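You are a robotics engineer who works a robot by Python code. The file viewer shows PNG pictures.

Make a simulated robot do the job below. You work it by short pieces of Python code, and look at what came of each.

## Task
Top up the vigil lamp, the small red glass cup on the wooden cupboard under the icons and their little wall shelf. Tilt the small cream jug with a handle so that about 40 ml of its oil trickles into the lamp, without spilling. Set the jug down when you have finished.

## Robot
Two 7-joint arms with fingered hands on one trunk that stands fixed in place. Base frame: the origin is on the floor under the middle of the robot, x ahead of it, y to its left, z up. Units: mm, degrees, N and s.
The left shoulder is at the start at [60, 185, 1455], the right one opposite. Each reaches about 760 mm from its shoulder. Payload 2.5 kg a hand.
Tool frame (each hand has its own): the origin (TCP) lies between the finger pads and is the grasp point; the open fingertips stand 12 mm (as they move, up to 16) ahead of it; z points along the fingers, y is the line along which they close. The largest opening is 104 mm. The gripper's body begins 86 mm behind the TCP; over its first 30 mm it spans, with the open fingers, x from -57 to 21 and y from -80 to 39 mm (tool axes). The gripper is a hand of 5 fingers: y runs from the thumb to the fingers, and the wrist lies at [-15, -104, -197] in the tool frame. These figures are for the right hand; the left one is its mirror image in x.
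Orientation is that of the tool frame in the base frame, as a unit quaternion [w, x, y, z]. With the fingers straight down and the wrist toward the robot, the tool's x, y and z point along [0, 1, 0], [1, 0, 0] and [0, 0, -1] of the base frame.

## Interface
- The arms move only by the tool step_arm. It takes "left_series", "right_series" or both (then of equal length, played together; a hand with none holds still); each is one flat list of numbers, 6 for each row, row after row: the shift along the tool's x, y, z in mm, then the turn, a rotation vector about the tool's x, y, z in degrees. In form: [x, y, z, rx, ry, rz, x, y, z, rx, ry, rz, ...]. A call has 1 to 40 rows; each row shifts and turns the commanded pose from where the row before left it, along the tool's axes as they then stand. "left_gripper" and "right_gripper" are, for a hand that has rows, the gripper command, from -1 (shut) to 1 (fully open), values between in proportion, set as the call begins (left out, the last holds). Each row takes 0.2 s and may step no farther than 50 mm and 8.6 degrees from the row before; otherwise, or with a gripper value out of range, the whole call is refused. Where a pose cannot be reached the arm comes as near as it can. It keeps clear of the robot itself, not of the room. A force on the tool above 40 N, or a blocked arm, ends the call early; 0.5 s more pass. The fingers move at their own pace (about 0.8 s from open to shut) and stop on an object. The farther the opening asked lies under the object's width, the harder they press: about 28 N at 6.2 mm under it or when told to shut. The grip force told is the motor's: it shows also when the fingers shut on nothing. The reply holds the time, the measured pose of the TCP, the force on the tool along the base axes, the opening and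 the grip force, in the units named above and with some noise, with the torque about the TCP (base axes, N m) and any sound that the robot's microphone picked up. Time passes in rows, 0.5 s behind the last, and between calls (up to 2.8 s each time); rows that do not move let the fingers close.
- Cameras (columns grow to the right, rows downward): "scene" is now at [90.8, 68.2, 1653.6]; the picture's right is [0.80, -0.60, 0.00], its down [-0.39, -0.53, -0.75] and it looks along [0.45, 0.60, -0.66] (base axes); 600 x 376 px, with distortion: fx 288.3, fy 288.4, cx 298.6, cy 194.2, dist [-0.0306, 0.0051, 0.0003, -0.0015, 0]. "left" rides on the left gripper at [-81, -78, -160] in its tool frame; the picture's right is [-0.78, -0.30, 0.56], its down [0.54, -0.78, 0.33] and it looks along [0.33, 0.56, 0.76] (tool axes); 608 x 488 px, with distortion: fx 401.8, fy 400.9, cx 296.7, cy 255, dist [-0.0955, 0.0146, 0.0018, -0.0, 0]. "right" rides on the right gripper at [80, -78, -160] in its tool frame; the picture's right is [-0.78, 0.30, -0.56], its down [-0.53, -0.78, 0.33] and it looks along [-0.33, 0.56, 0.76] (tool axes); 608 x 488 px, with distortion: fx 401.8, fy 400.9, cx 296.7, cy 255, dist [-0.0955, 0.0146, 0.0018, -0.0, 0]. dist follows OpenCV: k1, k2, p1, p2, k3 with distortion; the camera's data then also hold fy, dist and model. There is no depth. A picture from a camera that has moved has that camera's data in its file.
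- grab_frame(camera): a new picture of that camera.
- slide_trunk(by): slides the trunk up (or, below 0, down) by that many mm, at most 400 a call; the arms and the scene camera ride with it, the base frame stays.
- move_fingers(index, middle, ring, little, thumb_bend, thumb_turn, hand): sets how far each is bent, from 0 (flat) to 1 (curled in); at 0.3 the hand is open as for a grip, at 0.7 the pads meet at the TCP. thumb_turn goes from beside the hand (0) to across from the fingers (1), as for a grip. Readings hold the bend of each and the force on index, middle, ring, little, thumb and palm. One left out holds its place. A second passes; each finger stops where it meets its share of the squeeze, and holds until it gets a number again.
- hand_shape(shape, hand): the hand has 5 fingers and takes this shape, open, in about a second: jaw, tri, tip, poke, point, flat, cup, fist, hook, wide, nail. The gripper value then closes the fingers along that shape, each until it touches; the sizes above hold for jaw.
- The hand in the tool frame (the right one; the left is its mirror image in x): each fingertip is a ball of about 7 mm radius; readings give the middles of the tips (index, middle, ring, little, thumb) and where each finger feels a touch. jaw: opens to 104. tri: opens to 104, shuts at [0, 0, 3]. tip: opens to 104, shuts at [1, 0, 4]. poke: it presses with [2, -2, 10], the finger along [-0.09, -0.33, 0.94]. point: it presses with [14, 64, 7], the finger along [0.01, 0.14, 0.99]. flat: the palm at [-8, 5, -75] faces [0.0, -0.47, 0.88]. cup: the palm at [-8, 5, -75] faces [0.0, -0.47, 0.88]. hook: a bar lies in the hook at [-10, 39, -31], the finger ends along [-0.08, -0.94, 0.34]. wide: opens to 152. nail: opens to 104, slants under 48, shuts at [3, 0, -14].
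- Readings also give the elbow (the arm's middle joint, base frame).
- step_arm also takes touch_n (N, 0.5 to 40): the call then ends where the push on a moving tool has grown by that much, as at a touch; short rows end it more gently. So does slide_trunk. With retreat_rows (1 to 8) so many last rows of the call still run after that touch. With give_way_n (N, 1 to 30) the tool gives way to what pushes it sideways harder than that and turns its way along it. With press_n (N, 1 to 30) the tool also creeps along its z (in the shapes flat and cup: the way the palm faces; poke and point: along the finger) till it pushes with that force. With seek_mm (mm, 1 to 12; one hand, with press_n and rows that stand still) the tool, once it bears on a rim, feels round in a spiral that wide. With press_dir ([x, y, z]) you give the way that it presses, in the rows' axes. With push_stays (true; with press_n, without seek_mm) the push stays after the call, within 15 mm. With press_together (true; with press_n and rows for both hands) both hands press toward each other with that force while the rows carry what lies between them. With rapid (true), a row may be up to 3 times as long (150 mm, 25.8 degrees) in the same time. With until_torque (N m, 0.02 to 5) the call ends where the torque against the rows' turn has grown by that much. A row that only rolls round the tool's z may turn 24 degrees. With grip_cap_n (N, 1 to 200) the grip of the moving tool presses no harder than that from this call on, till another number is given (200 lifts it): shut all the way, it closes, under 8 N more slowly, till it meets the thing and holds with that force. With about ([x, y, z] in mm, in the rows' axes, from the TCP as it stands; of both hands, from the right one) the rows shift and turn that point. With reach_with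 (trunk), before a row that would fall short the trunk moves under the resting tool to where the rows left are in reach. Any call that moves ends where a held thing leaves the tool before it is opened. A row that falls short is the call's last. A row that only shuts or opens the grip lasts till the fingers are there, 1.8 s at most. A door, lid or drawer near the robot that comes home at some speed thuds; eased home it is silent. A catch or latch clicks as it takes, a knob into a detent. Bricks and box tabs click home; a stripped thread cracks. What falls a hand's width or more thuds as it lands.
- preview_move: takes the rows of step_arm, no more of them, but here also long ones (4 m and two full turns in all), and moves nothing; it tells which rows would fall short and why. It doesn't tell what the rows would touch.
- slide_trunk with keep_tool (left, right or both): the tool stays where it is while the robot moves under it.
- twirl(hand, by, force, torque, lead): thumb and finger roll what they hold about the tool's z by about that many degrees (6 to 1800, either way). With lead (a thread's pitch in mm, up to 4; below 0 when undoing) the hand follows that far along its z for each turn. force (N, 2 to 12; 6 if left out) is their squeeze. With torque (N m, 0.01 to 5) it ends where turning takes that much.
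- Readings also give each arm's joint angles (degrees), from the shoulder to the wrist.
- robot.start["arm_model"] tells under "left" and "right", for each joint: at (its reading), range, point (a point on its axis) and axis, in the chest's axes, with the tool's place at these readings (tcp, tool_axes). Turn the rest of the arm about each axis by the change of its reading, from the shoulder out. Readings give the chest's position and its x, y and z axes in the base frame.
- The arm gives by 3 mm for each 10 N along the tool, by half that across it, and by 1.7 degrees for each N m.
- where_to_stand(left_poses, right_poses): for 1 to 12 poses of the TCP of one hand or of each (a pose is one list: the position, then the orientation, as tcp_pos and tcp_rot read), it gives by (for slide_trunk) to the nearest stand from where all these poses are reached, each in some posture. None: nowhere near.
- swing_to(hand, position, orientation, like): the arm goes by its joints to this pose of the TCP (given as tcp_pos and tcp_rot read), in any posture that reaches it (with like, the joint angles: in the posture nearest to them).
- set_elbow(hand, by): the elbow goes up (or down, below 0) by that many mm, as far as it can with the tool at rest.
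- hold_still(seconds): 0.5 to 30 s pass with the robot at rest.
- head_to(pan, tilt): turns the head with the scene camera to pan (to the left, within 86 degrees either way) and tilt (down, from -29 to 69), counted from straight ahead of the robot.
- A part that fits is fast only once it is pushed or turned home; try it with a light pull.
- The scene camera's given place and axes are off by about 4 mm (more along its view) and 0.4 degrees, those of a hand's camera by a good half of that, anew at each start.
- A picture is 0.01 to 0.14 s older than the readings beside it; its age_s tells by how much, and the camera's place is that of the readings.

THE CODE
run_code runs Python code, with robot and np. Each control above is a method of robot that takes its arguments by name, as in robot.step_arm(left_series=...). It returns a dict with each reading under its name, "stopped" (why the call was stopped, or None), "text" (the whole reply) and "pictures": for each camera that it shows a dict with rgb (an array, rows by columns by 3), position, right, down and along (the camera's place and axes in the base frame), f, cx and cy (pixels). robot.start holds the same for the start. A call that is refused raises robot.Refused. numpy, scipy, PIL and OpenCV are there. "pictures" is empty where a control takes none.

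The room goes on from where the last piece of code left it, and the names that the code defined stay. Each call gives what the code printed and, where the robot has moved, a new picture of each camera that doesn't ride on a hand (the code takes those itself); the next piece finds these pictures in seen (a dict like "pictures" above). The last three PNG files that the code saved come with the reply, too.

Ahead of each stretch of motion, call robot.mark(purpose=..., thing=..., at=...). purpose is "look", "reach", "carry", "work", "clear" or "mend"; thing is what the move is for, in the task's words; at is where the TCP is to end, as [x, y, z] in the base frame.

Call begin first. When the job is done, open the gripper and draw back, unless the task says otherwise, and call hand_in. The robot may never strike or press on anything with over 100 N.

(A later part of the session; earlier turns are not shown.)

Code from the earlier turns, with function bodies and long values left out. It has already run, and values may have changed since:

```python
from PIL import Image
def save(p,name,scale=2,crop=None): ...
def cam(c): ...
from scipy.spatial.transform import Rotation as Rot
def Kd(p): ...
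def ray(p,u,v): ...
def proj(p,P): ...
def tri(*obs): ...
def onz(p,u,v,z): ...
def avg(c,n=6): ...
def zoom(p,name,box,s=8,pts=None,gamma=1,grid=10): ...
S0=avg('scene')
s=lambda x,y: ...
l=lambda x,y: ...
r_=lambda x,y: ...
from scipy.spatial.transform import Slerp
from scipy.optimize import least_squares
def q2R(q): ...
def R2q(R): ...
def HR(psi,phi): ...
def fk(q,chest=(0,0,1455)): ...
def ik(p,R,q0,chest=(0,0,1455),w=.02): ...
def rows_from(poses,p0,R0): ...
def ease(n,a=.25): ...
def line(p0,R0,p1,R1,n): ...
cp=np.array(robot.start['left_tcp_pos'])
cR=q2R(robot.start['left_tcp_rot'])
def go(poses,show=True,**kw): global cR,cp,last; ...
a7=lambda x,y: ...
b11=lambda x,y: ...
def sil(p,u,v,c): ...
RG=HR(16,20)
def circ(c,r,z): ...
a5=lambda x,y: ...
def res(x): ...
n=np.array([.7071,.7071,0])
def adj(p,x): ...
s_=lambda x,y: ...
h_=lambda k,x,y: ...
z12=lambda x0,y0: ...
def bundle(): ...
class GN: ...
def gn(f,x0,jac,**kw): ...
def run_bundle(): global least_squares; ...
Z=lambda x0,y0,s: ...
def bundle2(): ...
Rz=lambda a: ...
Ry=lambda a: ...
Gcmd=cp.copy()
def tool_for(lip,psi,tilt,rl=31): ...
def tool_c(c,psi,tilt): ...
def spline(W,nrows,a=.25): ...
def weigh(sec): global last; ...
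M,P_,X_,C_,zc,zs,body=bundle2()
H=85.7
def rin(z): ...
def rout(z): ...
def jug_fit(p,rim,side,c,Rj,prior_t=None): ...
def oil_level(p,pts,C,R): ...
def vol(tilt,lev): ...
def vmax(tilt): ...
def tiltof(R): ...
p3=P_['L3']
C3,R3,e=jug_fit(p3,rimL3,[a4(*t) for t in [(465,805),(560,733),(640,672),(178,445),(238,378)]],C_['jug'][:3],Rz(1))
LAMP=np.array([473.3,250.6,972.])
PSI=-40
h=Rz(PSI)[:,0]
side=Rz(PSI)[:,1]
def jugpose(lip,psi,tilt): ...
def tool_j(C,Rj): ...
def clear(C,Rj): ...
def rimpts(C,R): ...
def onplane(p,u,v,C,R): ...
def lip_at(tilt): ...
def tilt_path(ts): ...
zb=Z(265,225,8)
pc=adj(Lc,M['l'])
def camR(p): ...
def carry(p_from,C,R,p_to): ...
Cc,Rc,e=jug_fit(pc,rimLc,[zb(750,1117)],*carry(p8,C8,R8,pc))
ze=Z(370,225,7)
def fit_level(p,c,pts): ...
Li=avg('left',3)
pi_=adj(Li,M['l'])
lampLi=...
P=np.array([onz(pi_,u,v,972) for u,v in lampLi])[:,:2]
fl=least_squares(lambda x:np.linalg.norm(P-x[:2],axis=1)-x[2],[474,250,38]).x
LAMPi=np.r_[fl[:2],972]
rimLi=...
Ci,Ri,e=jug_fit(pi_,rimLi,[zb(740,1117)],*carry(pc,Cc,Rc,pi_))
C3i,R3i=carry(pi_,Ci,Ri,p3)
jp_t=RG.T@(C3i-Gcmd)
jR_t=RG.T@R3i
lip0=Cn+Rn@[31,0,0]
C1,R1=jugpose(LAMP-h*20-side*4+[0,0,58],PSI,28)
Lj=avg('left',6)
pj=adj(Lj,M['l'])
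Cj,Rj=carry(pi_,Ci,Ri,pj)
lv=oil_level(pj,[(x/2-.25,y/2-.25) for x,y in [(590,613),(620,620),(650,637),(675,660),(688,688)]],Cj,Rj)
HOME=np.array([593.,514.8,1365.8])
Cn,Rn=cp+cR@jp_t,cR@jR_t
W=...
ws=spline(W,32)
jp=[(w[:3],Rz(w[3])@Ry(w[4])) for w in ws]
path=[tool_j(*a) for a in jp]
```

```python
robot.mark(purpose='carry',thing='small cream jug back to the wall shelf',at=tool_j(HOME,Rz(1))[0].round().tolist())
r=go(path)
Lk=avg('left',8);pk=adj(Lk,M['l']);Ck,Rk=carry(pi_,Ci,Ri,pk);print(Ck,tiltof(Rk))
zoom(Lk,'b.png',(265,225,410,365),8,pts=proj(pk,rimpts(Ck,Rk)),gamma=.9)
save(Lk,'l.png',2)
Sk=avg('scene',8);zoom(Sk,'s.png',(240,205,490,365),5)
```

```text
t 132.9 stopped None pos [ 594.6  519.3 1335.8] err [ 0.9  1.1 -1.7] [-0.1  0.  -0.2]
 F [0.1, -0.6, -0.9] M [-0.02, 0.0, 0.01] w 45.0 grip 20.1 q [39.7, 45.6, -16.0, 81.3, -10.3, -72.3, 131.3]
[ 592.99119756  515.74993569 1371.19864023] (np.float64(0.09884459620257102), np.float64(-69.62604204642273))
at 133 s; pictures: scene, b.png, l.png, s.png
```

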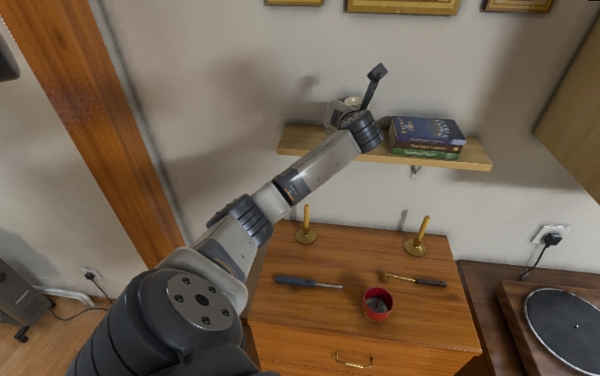

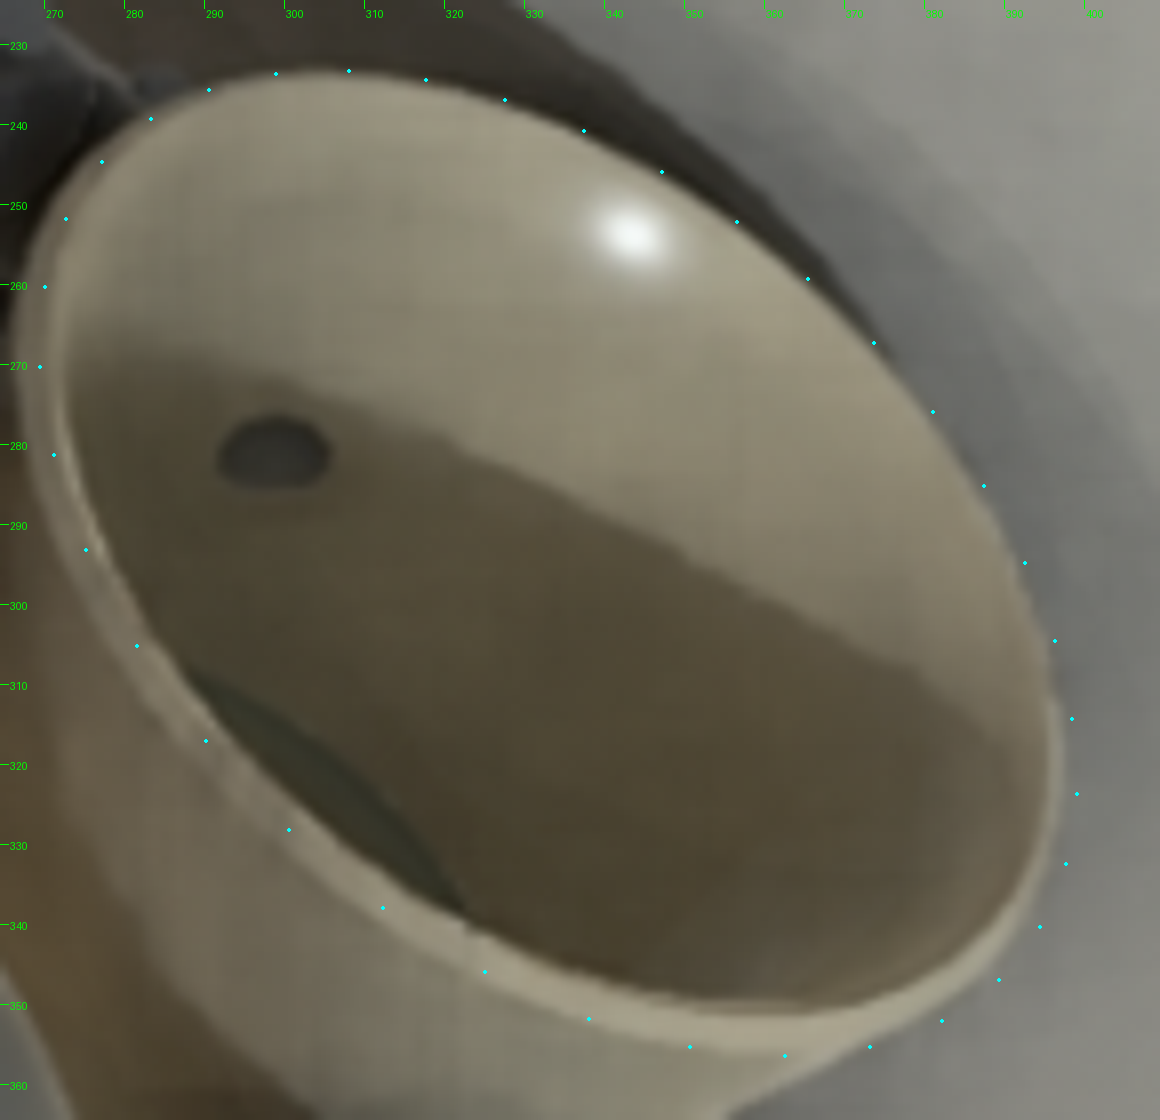

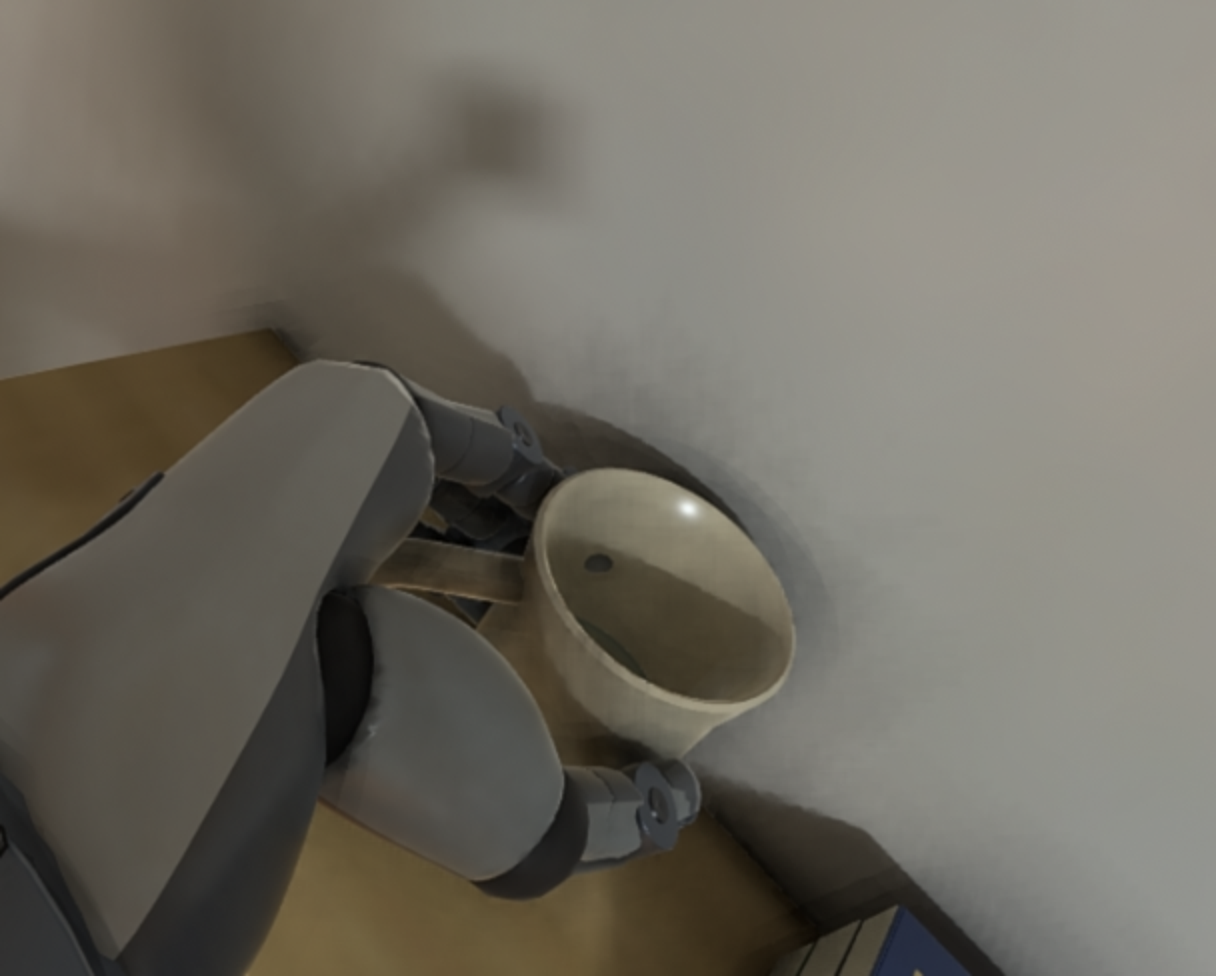

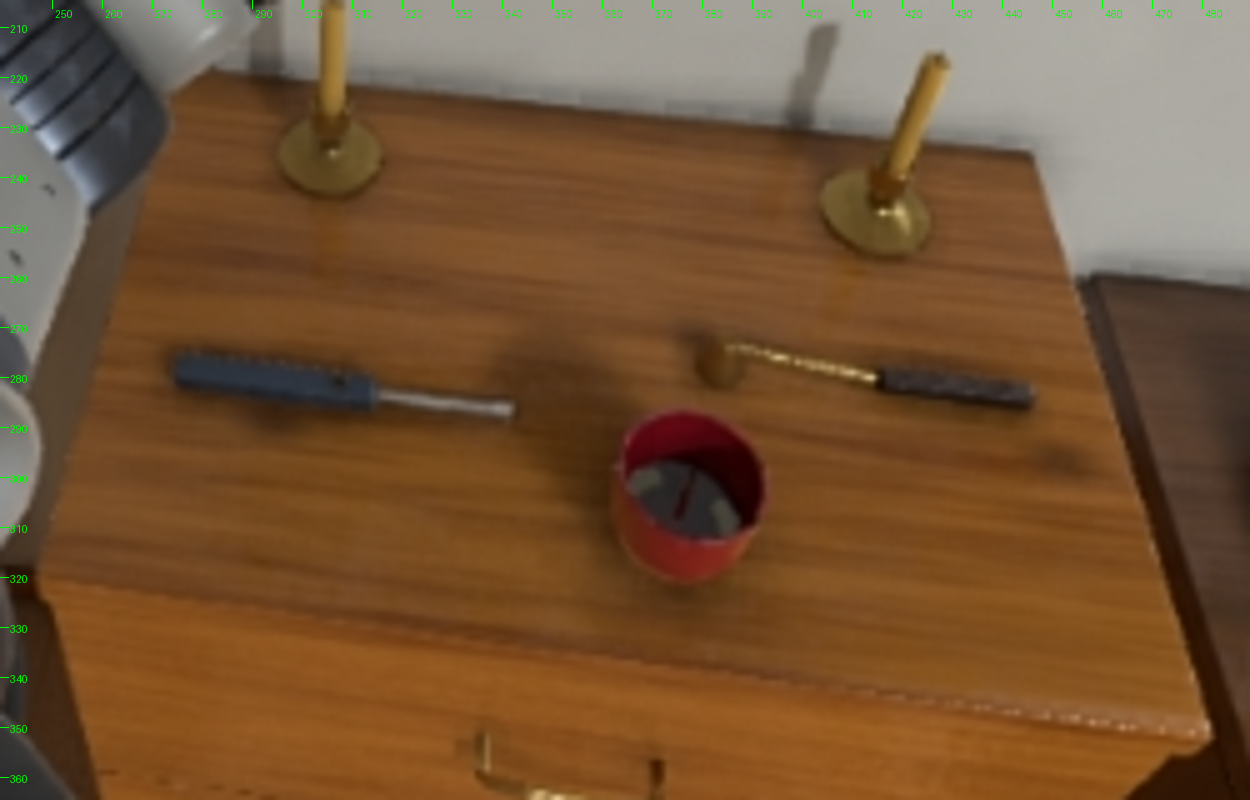

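```python
rimLk=[zb(*t) for t in [(13,330),(40,215),(110,130),(215,82),(330,70),(470,90),(610,148),(750,238),(880,362),(980,492),(1040,625),(1064,770),(1047,890),(988,978),(890,1032),(760,1052),(620,1032),(470,973),(305,863),(165,712),(60,545),(20,420)]]
Ck2,Rk2,e=jug_fit(pk,rimLk,[zb(722,1117)],Ck,Rk);print(Ck2,tiltof(Rk2),e)
lv=oil_level(pk,[zb(*t) for t in [(190,667),(280,720),(360,785),(430,858),(465,918)]],Ck2,Rk2);print(lv.round(1),vol(tiltof(Rk2)[0],lv.mean()))
C3k,R3k=carry(pk,Ck2,Rk2,p3);jp_t=RG.T@(C3k-Gcmd);jR_t=RG.T@R3k
Cn,Rn=cp+cR@jp_t,cR@jR_t;print(Cn,tiltof(Rn))
assert tiltof(Rn)[0]<4
path=[tool_j(*a) for a in line(Cn,Rn,HOME+[0,0,3],Rz(1),3)]+[tool_j(HOME+[0,0,z],Rz(1)) for z in (2,1,0,-1,-2,-3,-4)]
r=go(path,touch_n=2.5)
print(r['text'].split('\n')[:8])
print('jug',cp+cR@jp_t)
```

```text
[ 591.56080401  515.31919038 1371.55525709] (np.float64(0.5417971455284943), np.float64(142.70902650370311)) 0.3623646045298497
[-51.4 -51.9 -52.  -51.5 -51.7] 72.86142283770795
[ 591.5713185   514.36347662 1372.15645384] (np.float64(0.6275452987000336), np.float64(138.13111698076256))
t 135.0 stopped stopped in row 8 (left hand): the force on the tool changed by as much as was asked; the commanded pose now lies on the row's line, as far along as the tool got pos [ 595.9  518.6 1332.7] err [0. 0. 0.] [0. 0. 0.]
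 F [0.7, -0.6, 0.9] M [0.03, 0.01, -0.01] w 44.9 grip 19.9 q [39.7, 45.2, -16.2, 80.5, -10.9, -71.7, 131.3]
['t: 135.0', 'left_tcp_pos: [595.9, 518.6, 1332.7]', 'left_tcp_rot: [0.526, -0.108, 0.839, 0.083]', 'left_wrist_force: [0.7, -0.6, 0.9]', 'left_moment: [0.03, 0.01, -0.01]', 'left_width: 44.9', 'left_grip_force: 19.9', 'left_shape: jaw']
jug [ 594.13272499  514.55086796 1367.31337824]
at 135 s; pictures: scene
```

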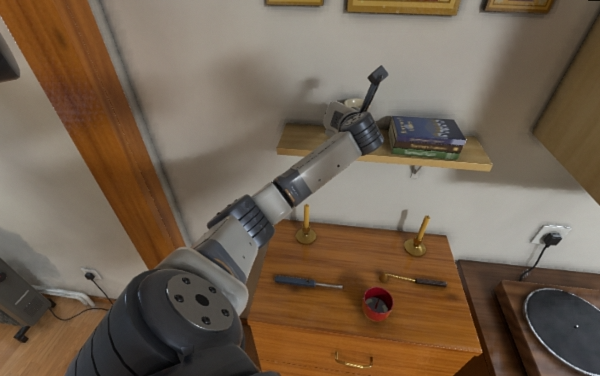

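```python
back=cp-150*cR[:,2]
robot.mark(purpose='clear',thing='small cream jug',at=back.round().tolist())
r=go([(cp,cR)]*3,left_gripper=0.48)
print(r['left_finger forces'],r['left_fingertips'],r.get('left_mean force'))
Lm=avg('left',4);save(Lm,'l.png',2)
```

```text
t 136.4 stopped None pos [ 596.   518.7 1332.6] err [ 0.1  0.1 -0.1] [ 0.  -0.1 -0. ]
 F [1.0, 0.1, -0.7] M [-0.04, 0.02, 0.0] w 79.8 grip 0.0 q [39.6, 45.2, -16.2, 80.5, -10.9, -71.7, 131.4]
[0.1, 0.0, 0.0, 0.1, 0.1, 0.1] [[-6.4, 45.7, 3.7], [10.7, 46.6, 4.9], [27.9, 45.9, -0.4], [43.7, 47.7, -14.4], [0.6, -46.4, 2.8]] [0.02, -0.06, 0.13]
at 136 s; pictures: scene, l.png
```

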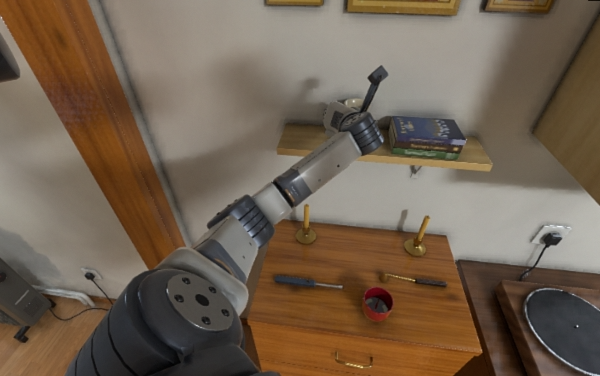

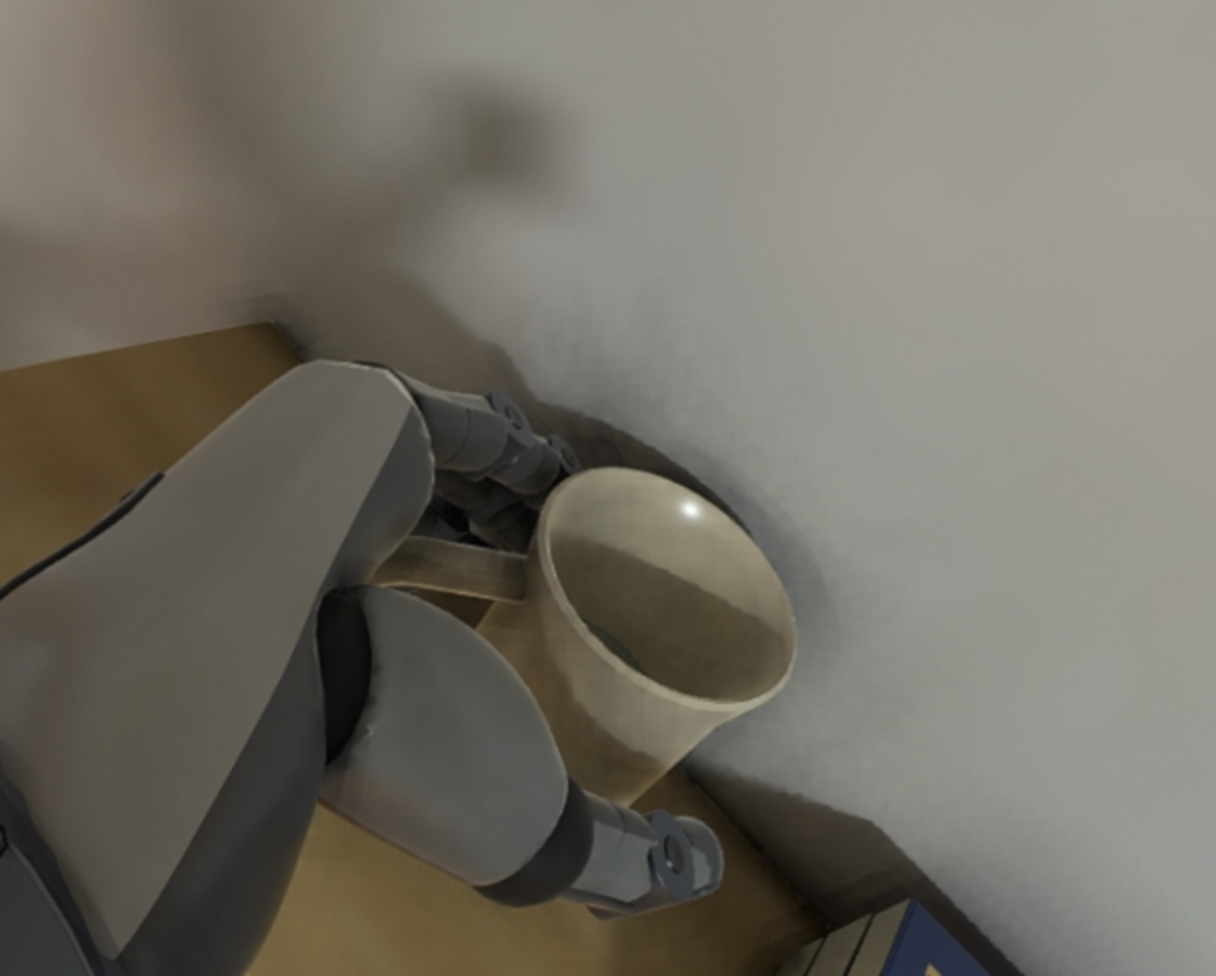

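```python
a=cp-70*cR[:,2];b=cp-190*cR[:,2]
robot.mark(purpose='clear',thing='small cream jug',at=b.round().tolist())
r=go([(cp+(a-cp)*s,cR) for s in (.07,.22,.45,.72,1)])
r=go(line(cp,cR,b,cR,6),left_gripper=1)
Ln=avg('left',6);Sn=avg('scene',8)
save(Ln,'l.png',2);save(Sn,'s.png',2.5)
d=np.abs(Sn['rgb'].astype(int)-S0['rgb'].astype(int)).sum(2)
Image.fromarray(np.clip(d*2,0,255).astype(np.uint8)).resize((1200,752)).save('c.png')
```

```text
t 137.9 stopped None pos [ 533.7  500.9 1362.5] err [-1.6  0.  -0.5] [ 0.  -0.1 -0. ]
 F [-0.5, 0.0, 0.9] M [-0.03, 0.01, 0.02] w 79.4 grip 0.0 q [27.7, 52.3, -7.4, 101.9, -5.2, -83.9, 129.9]
t 139.5 stopped None pos [ 431.7  470.4 1414. ] err [ 0.2 -0.1 -0.9] [-0.  -0.1 -0.2]
 F [0.0, 0.1, -0.3] M [0.02, -0.01, 0.02] w 95.3 grip 0.1 q [7.3, 61.0, 16.1, 130.1, 6.0, -101.4, 128.5]
at 146 s; pictures: scene, l.png, s.png, c.png
```

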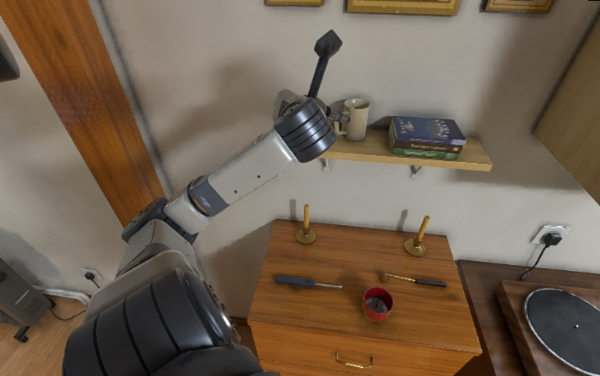

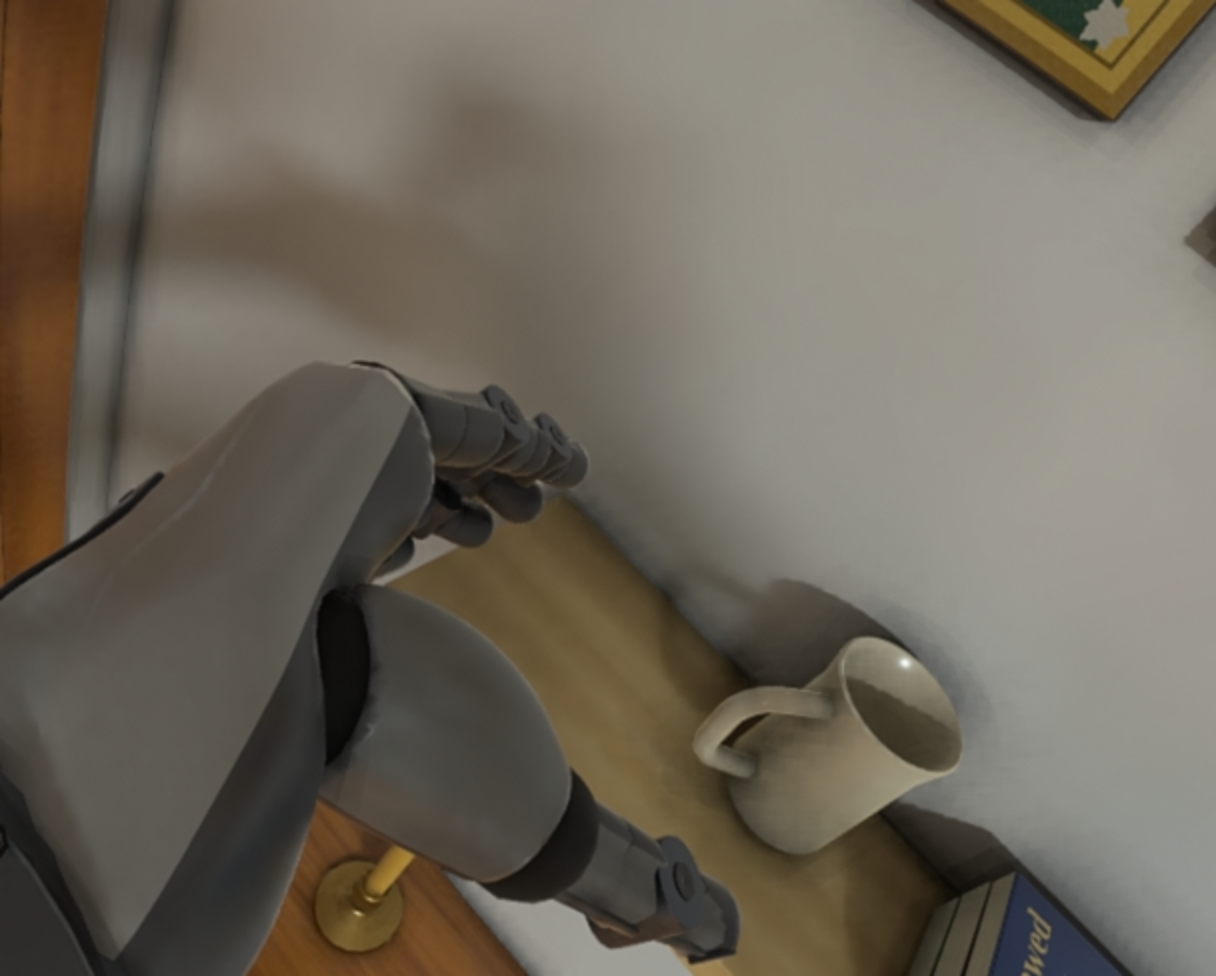

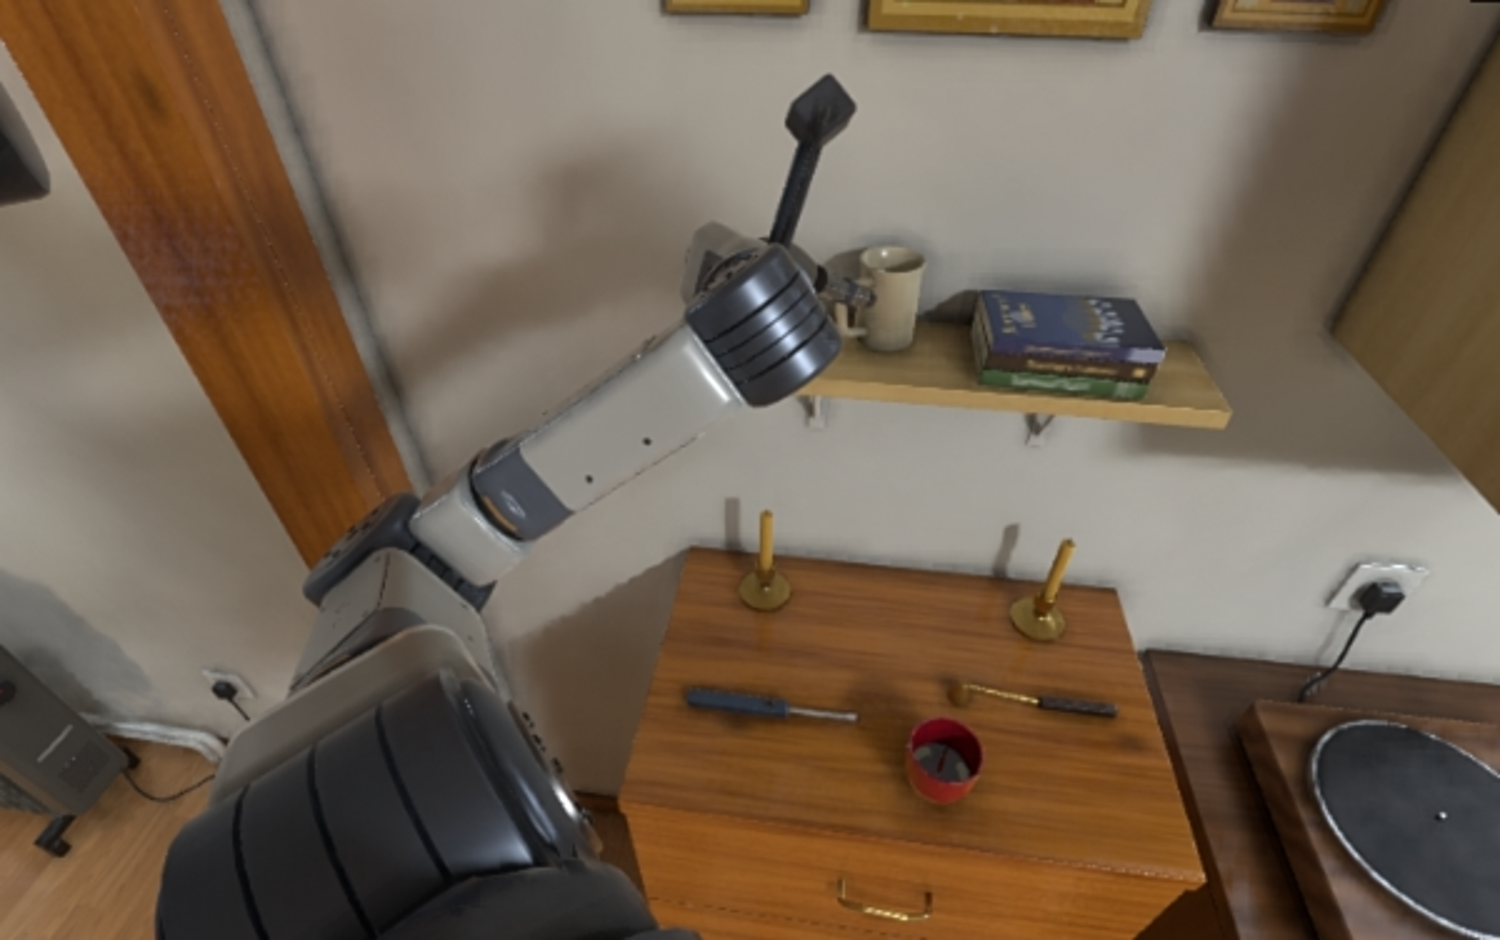

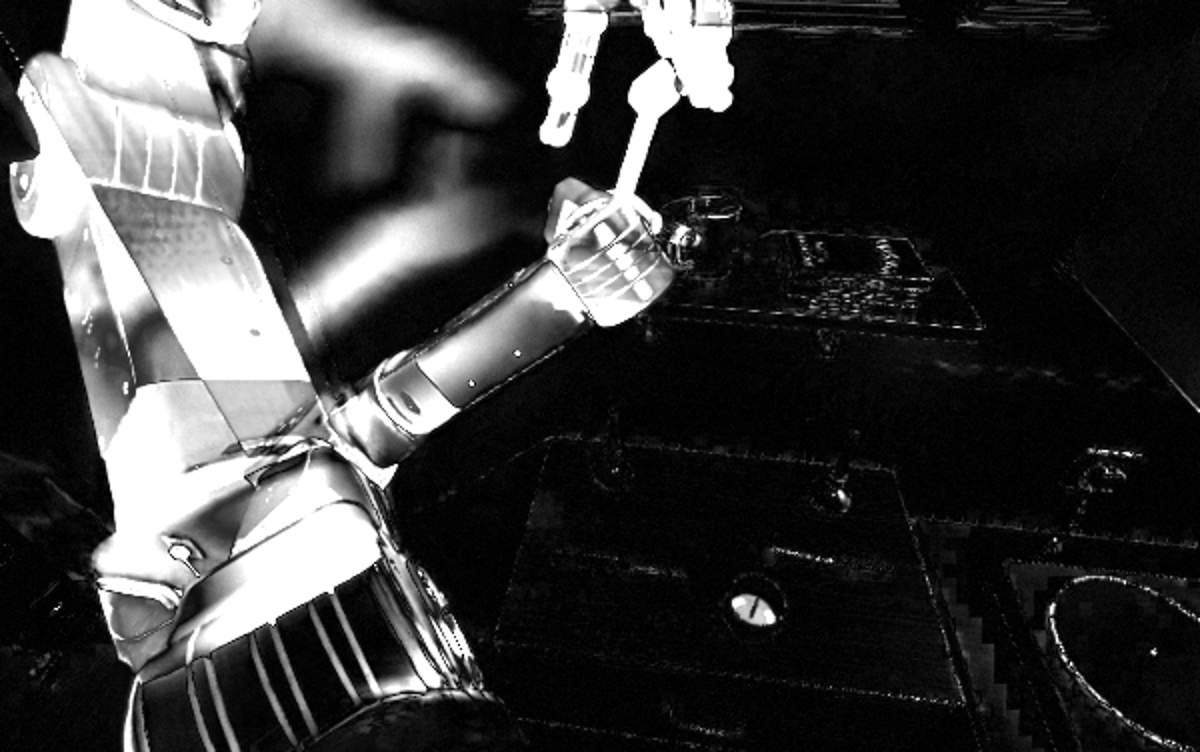

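Request:
hand_in()

```text
Handed in.
```

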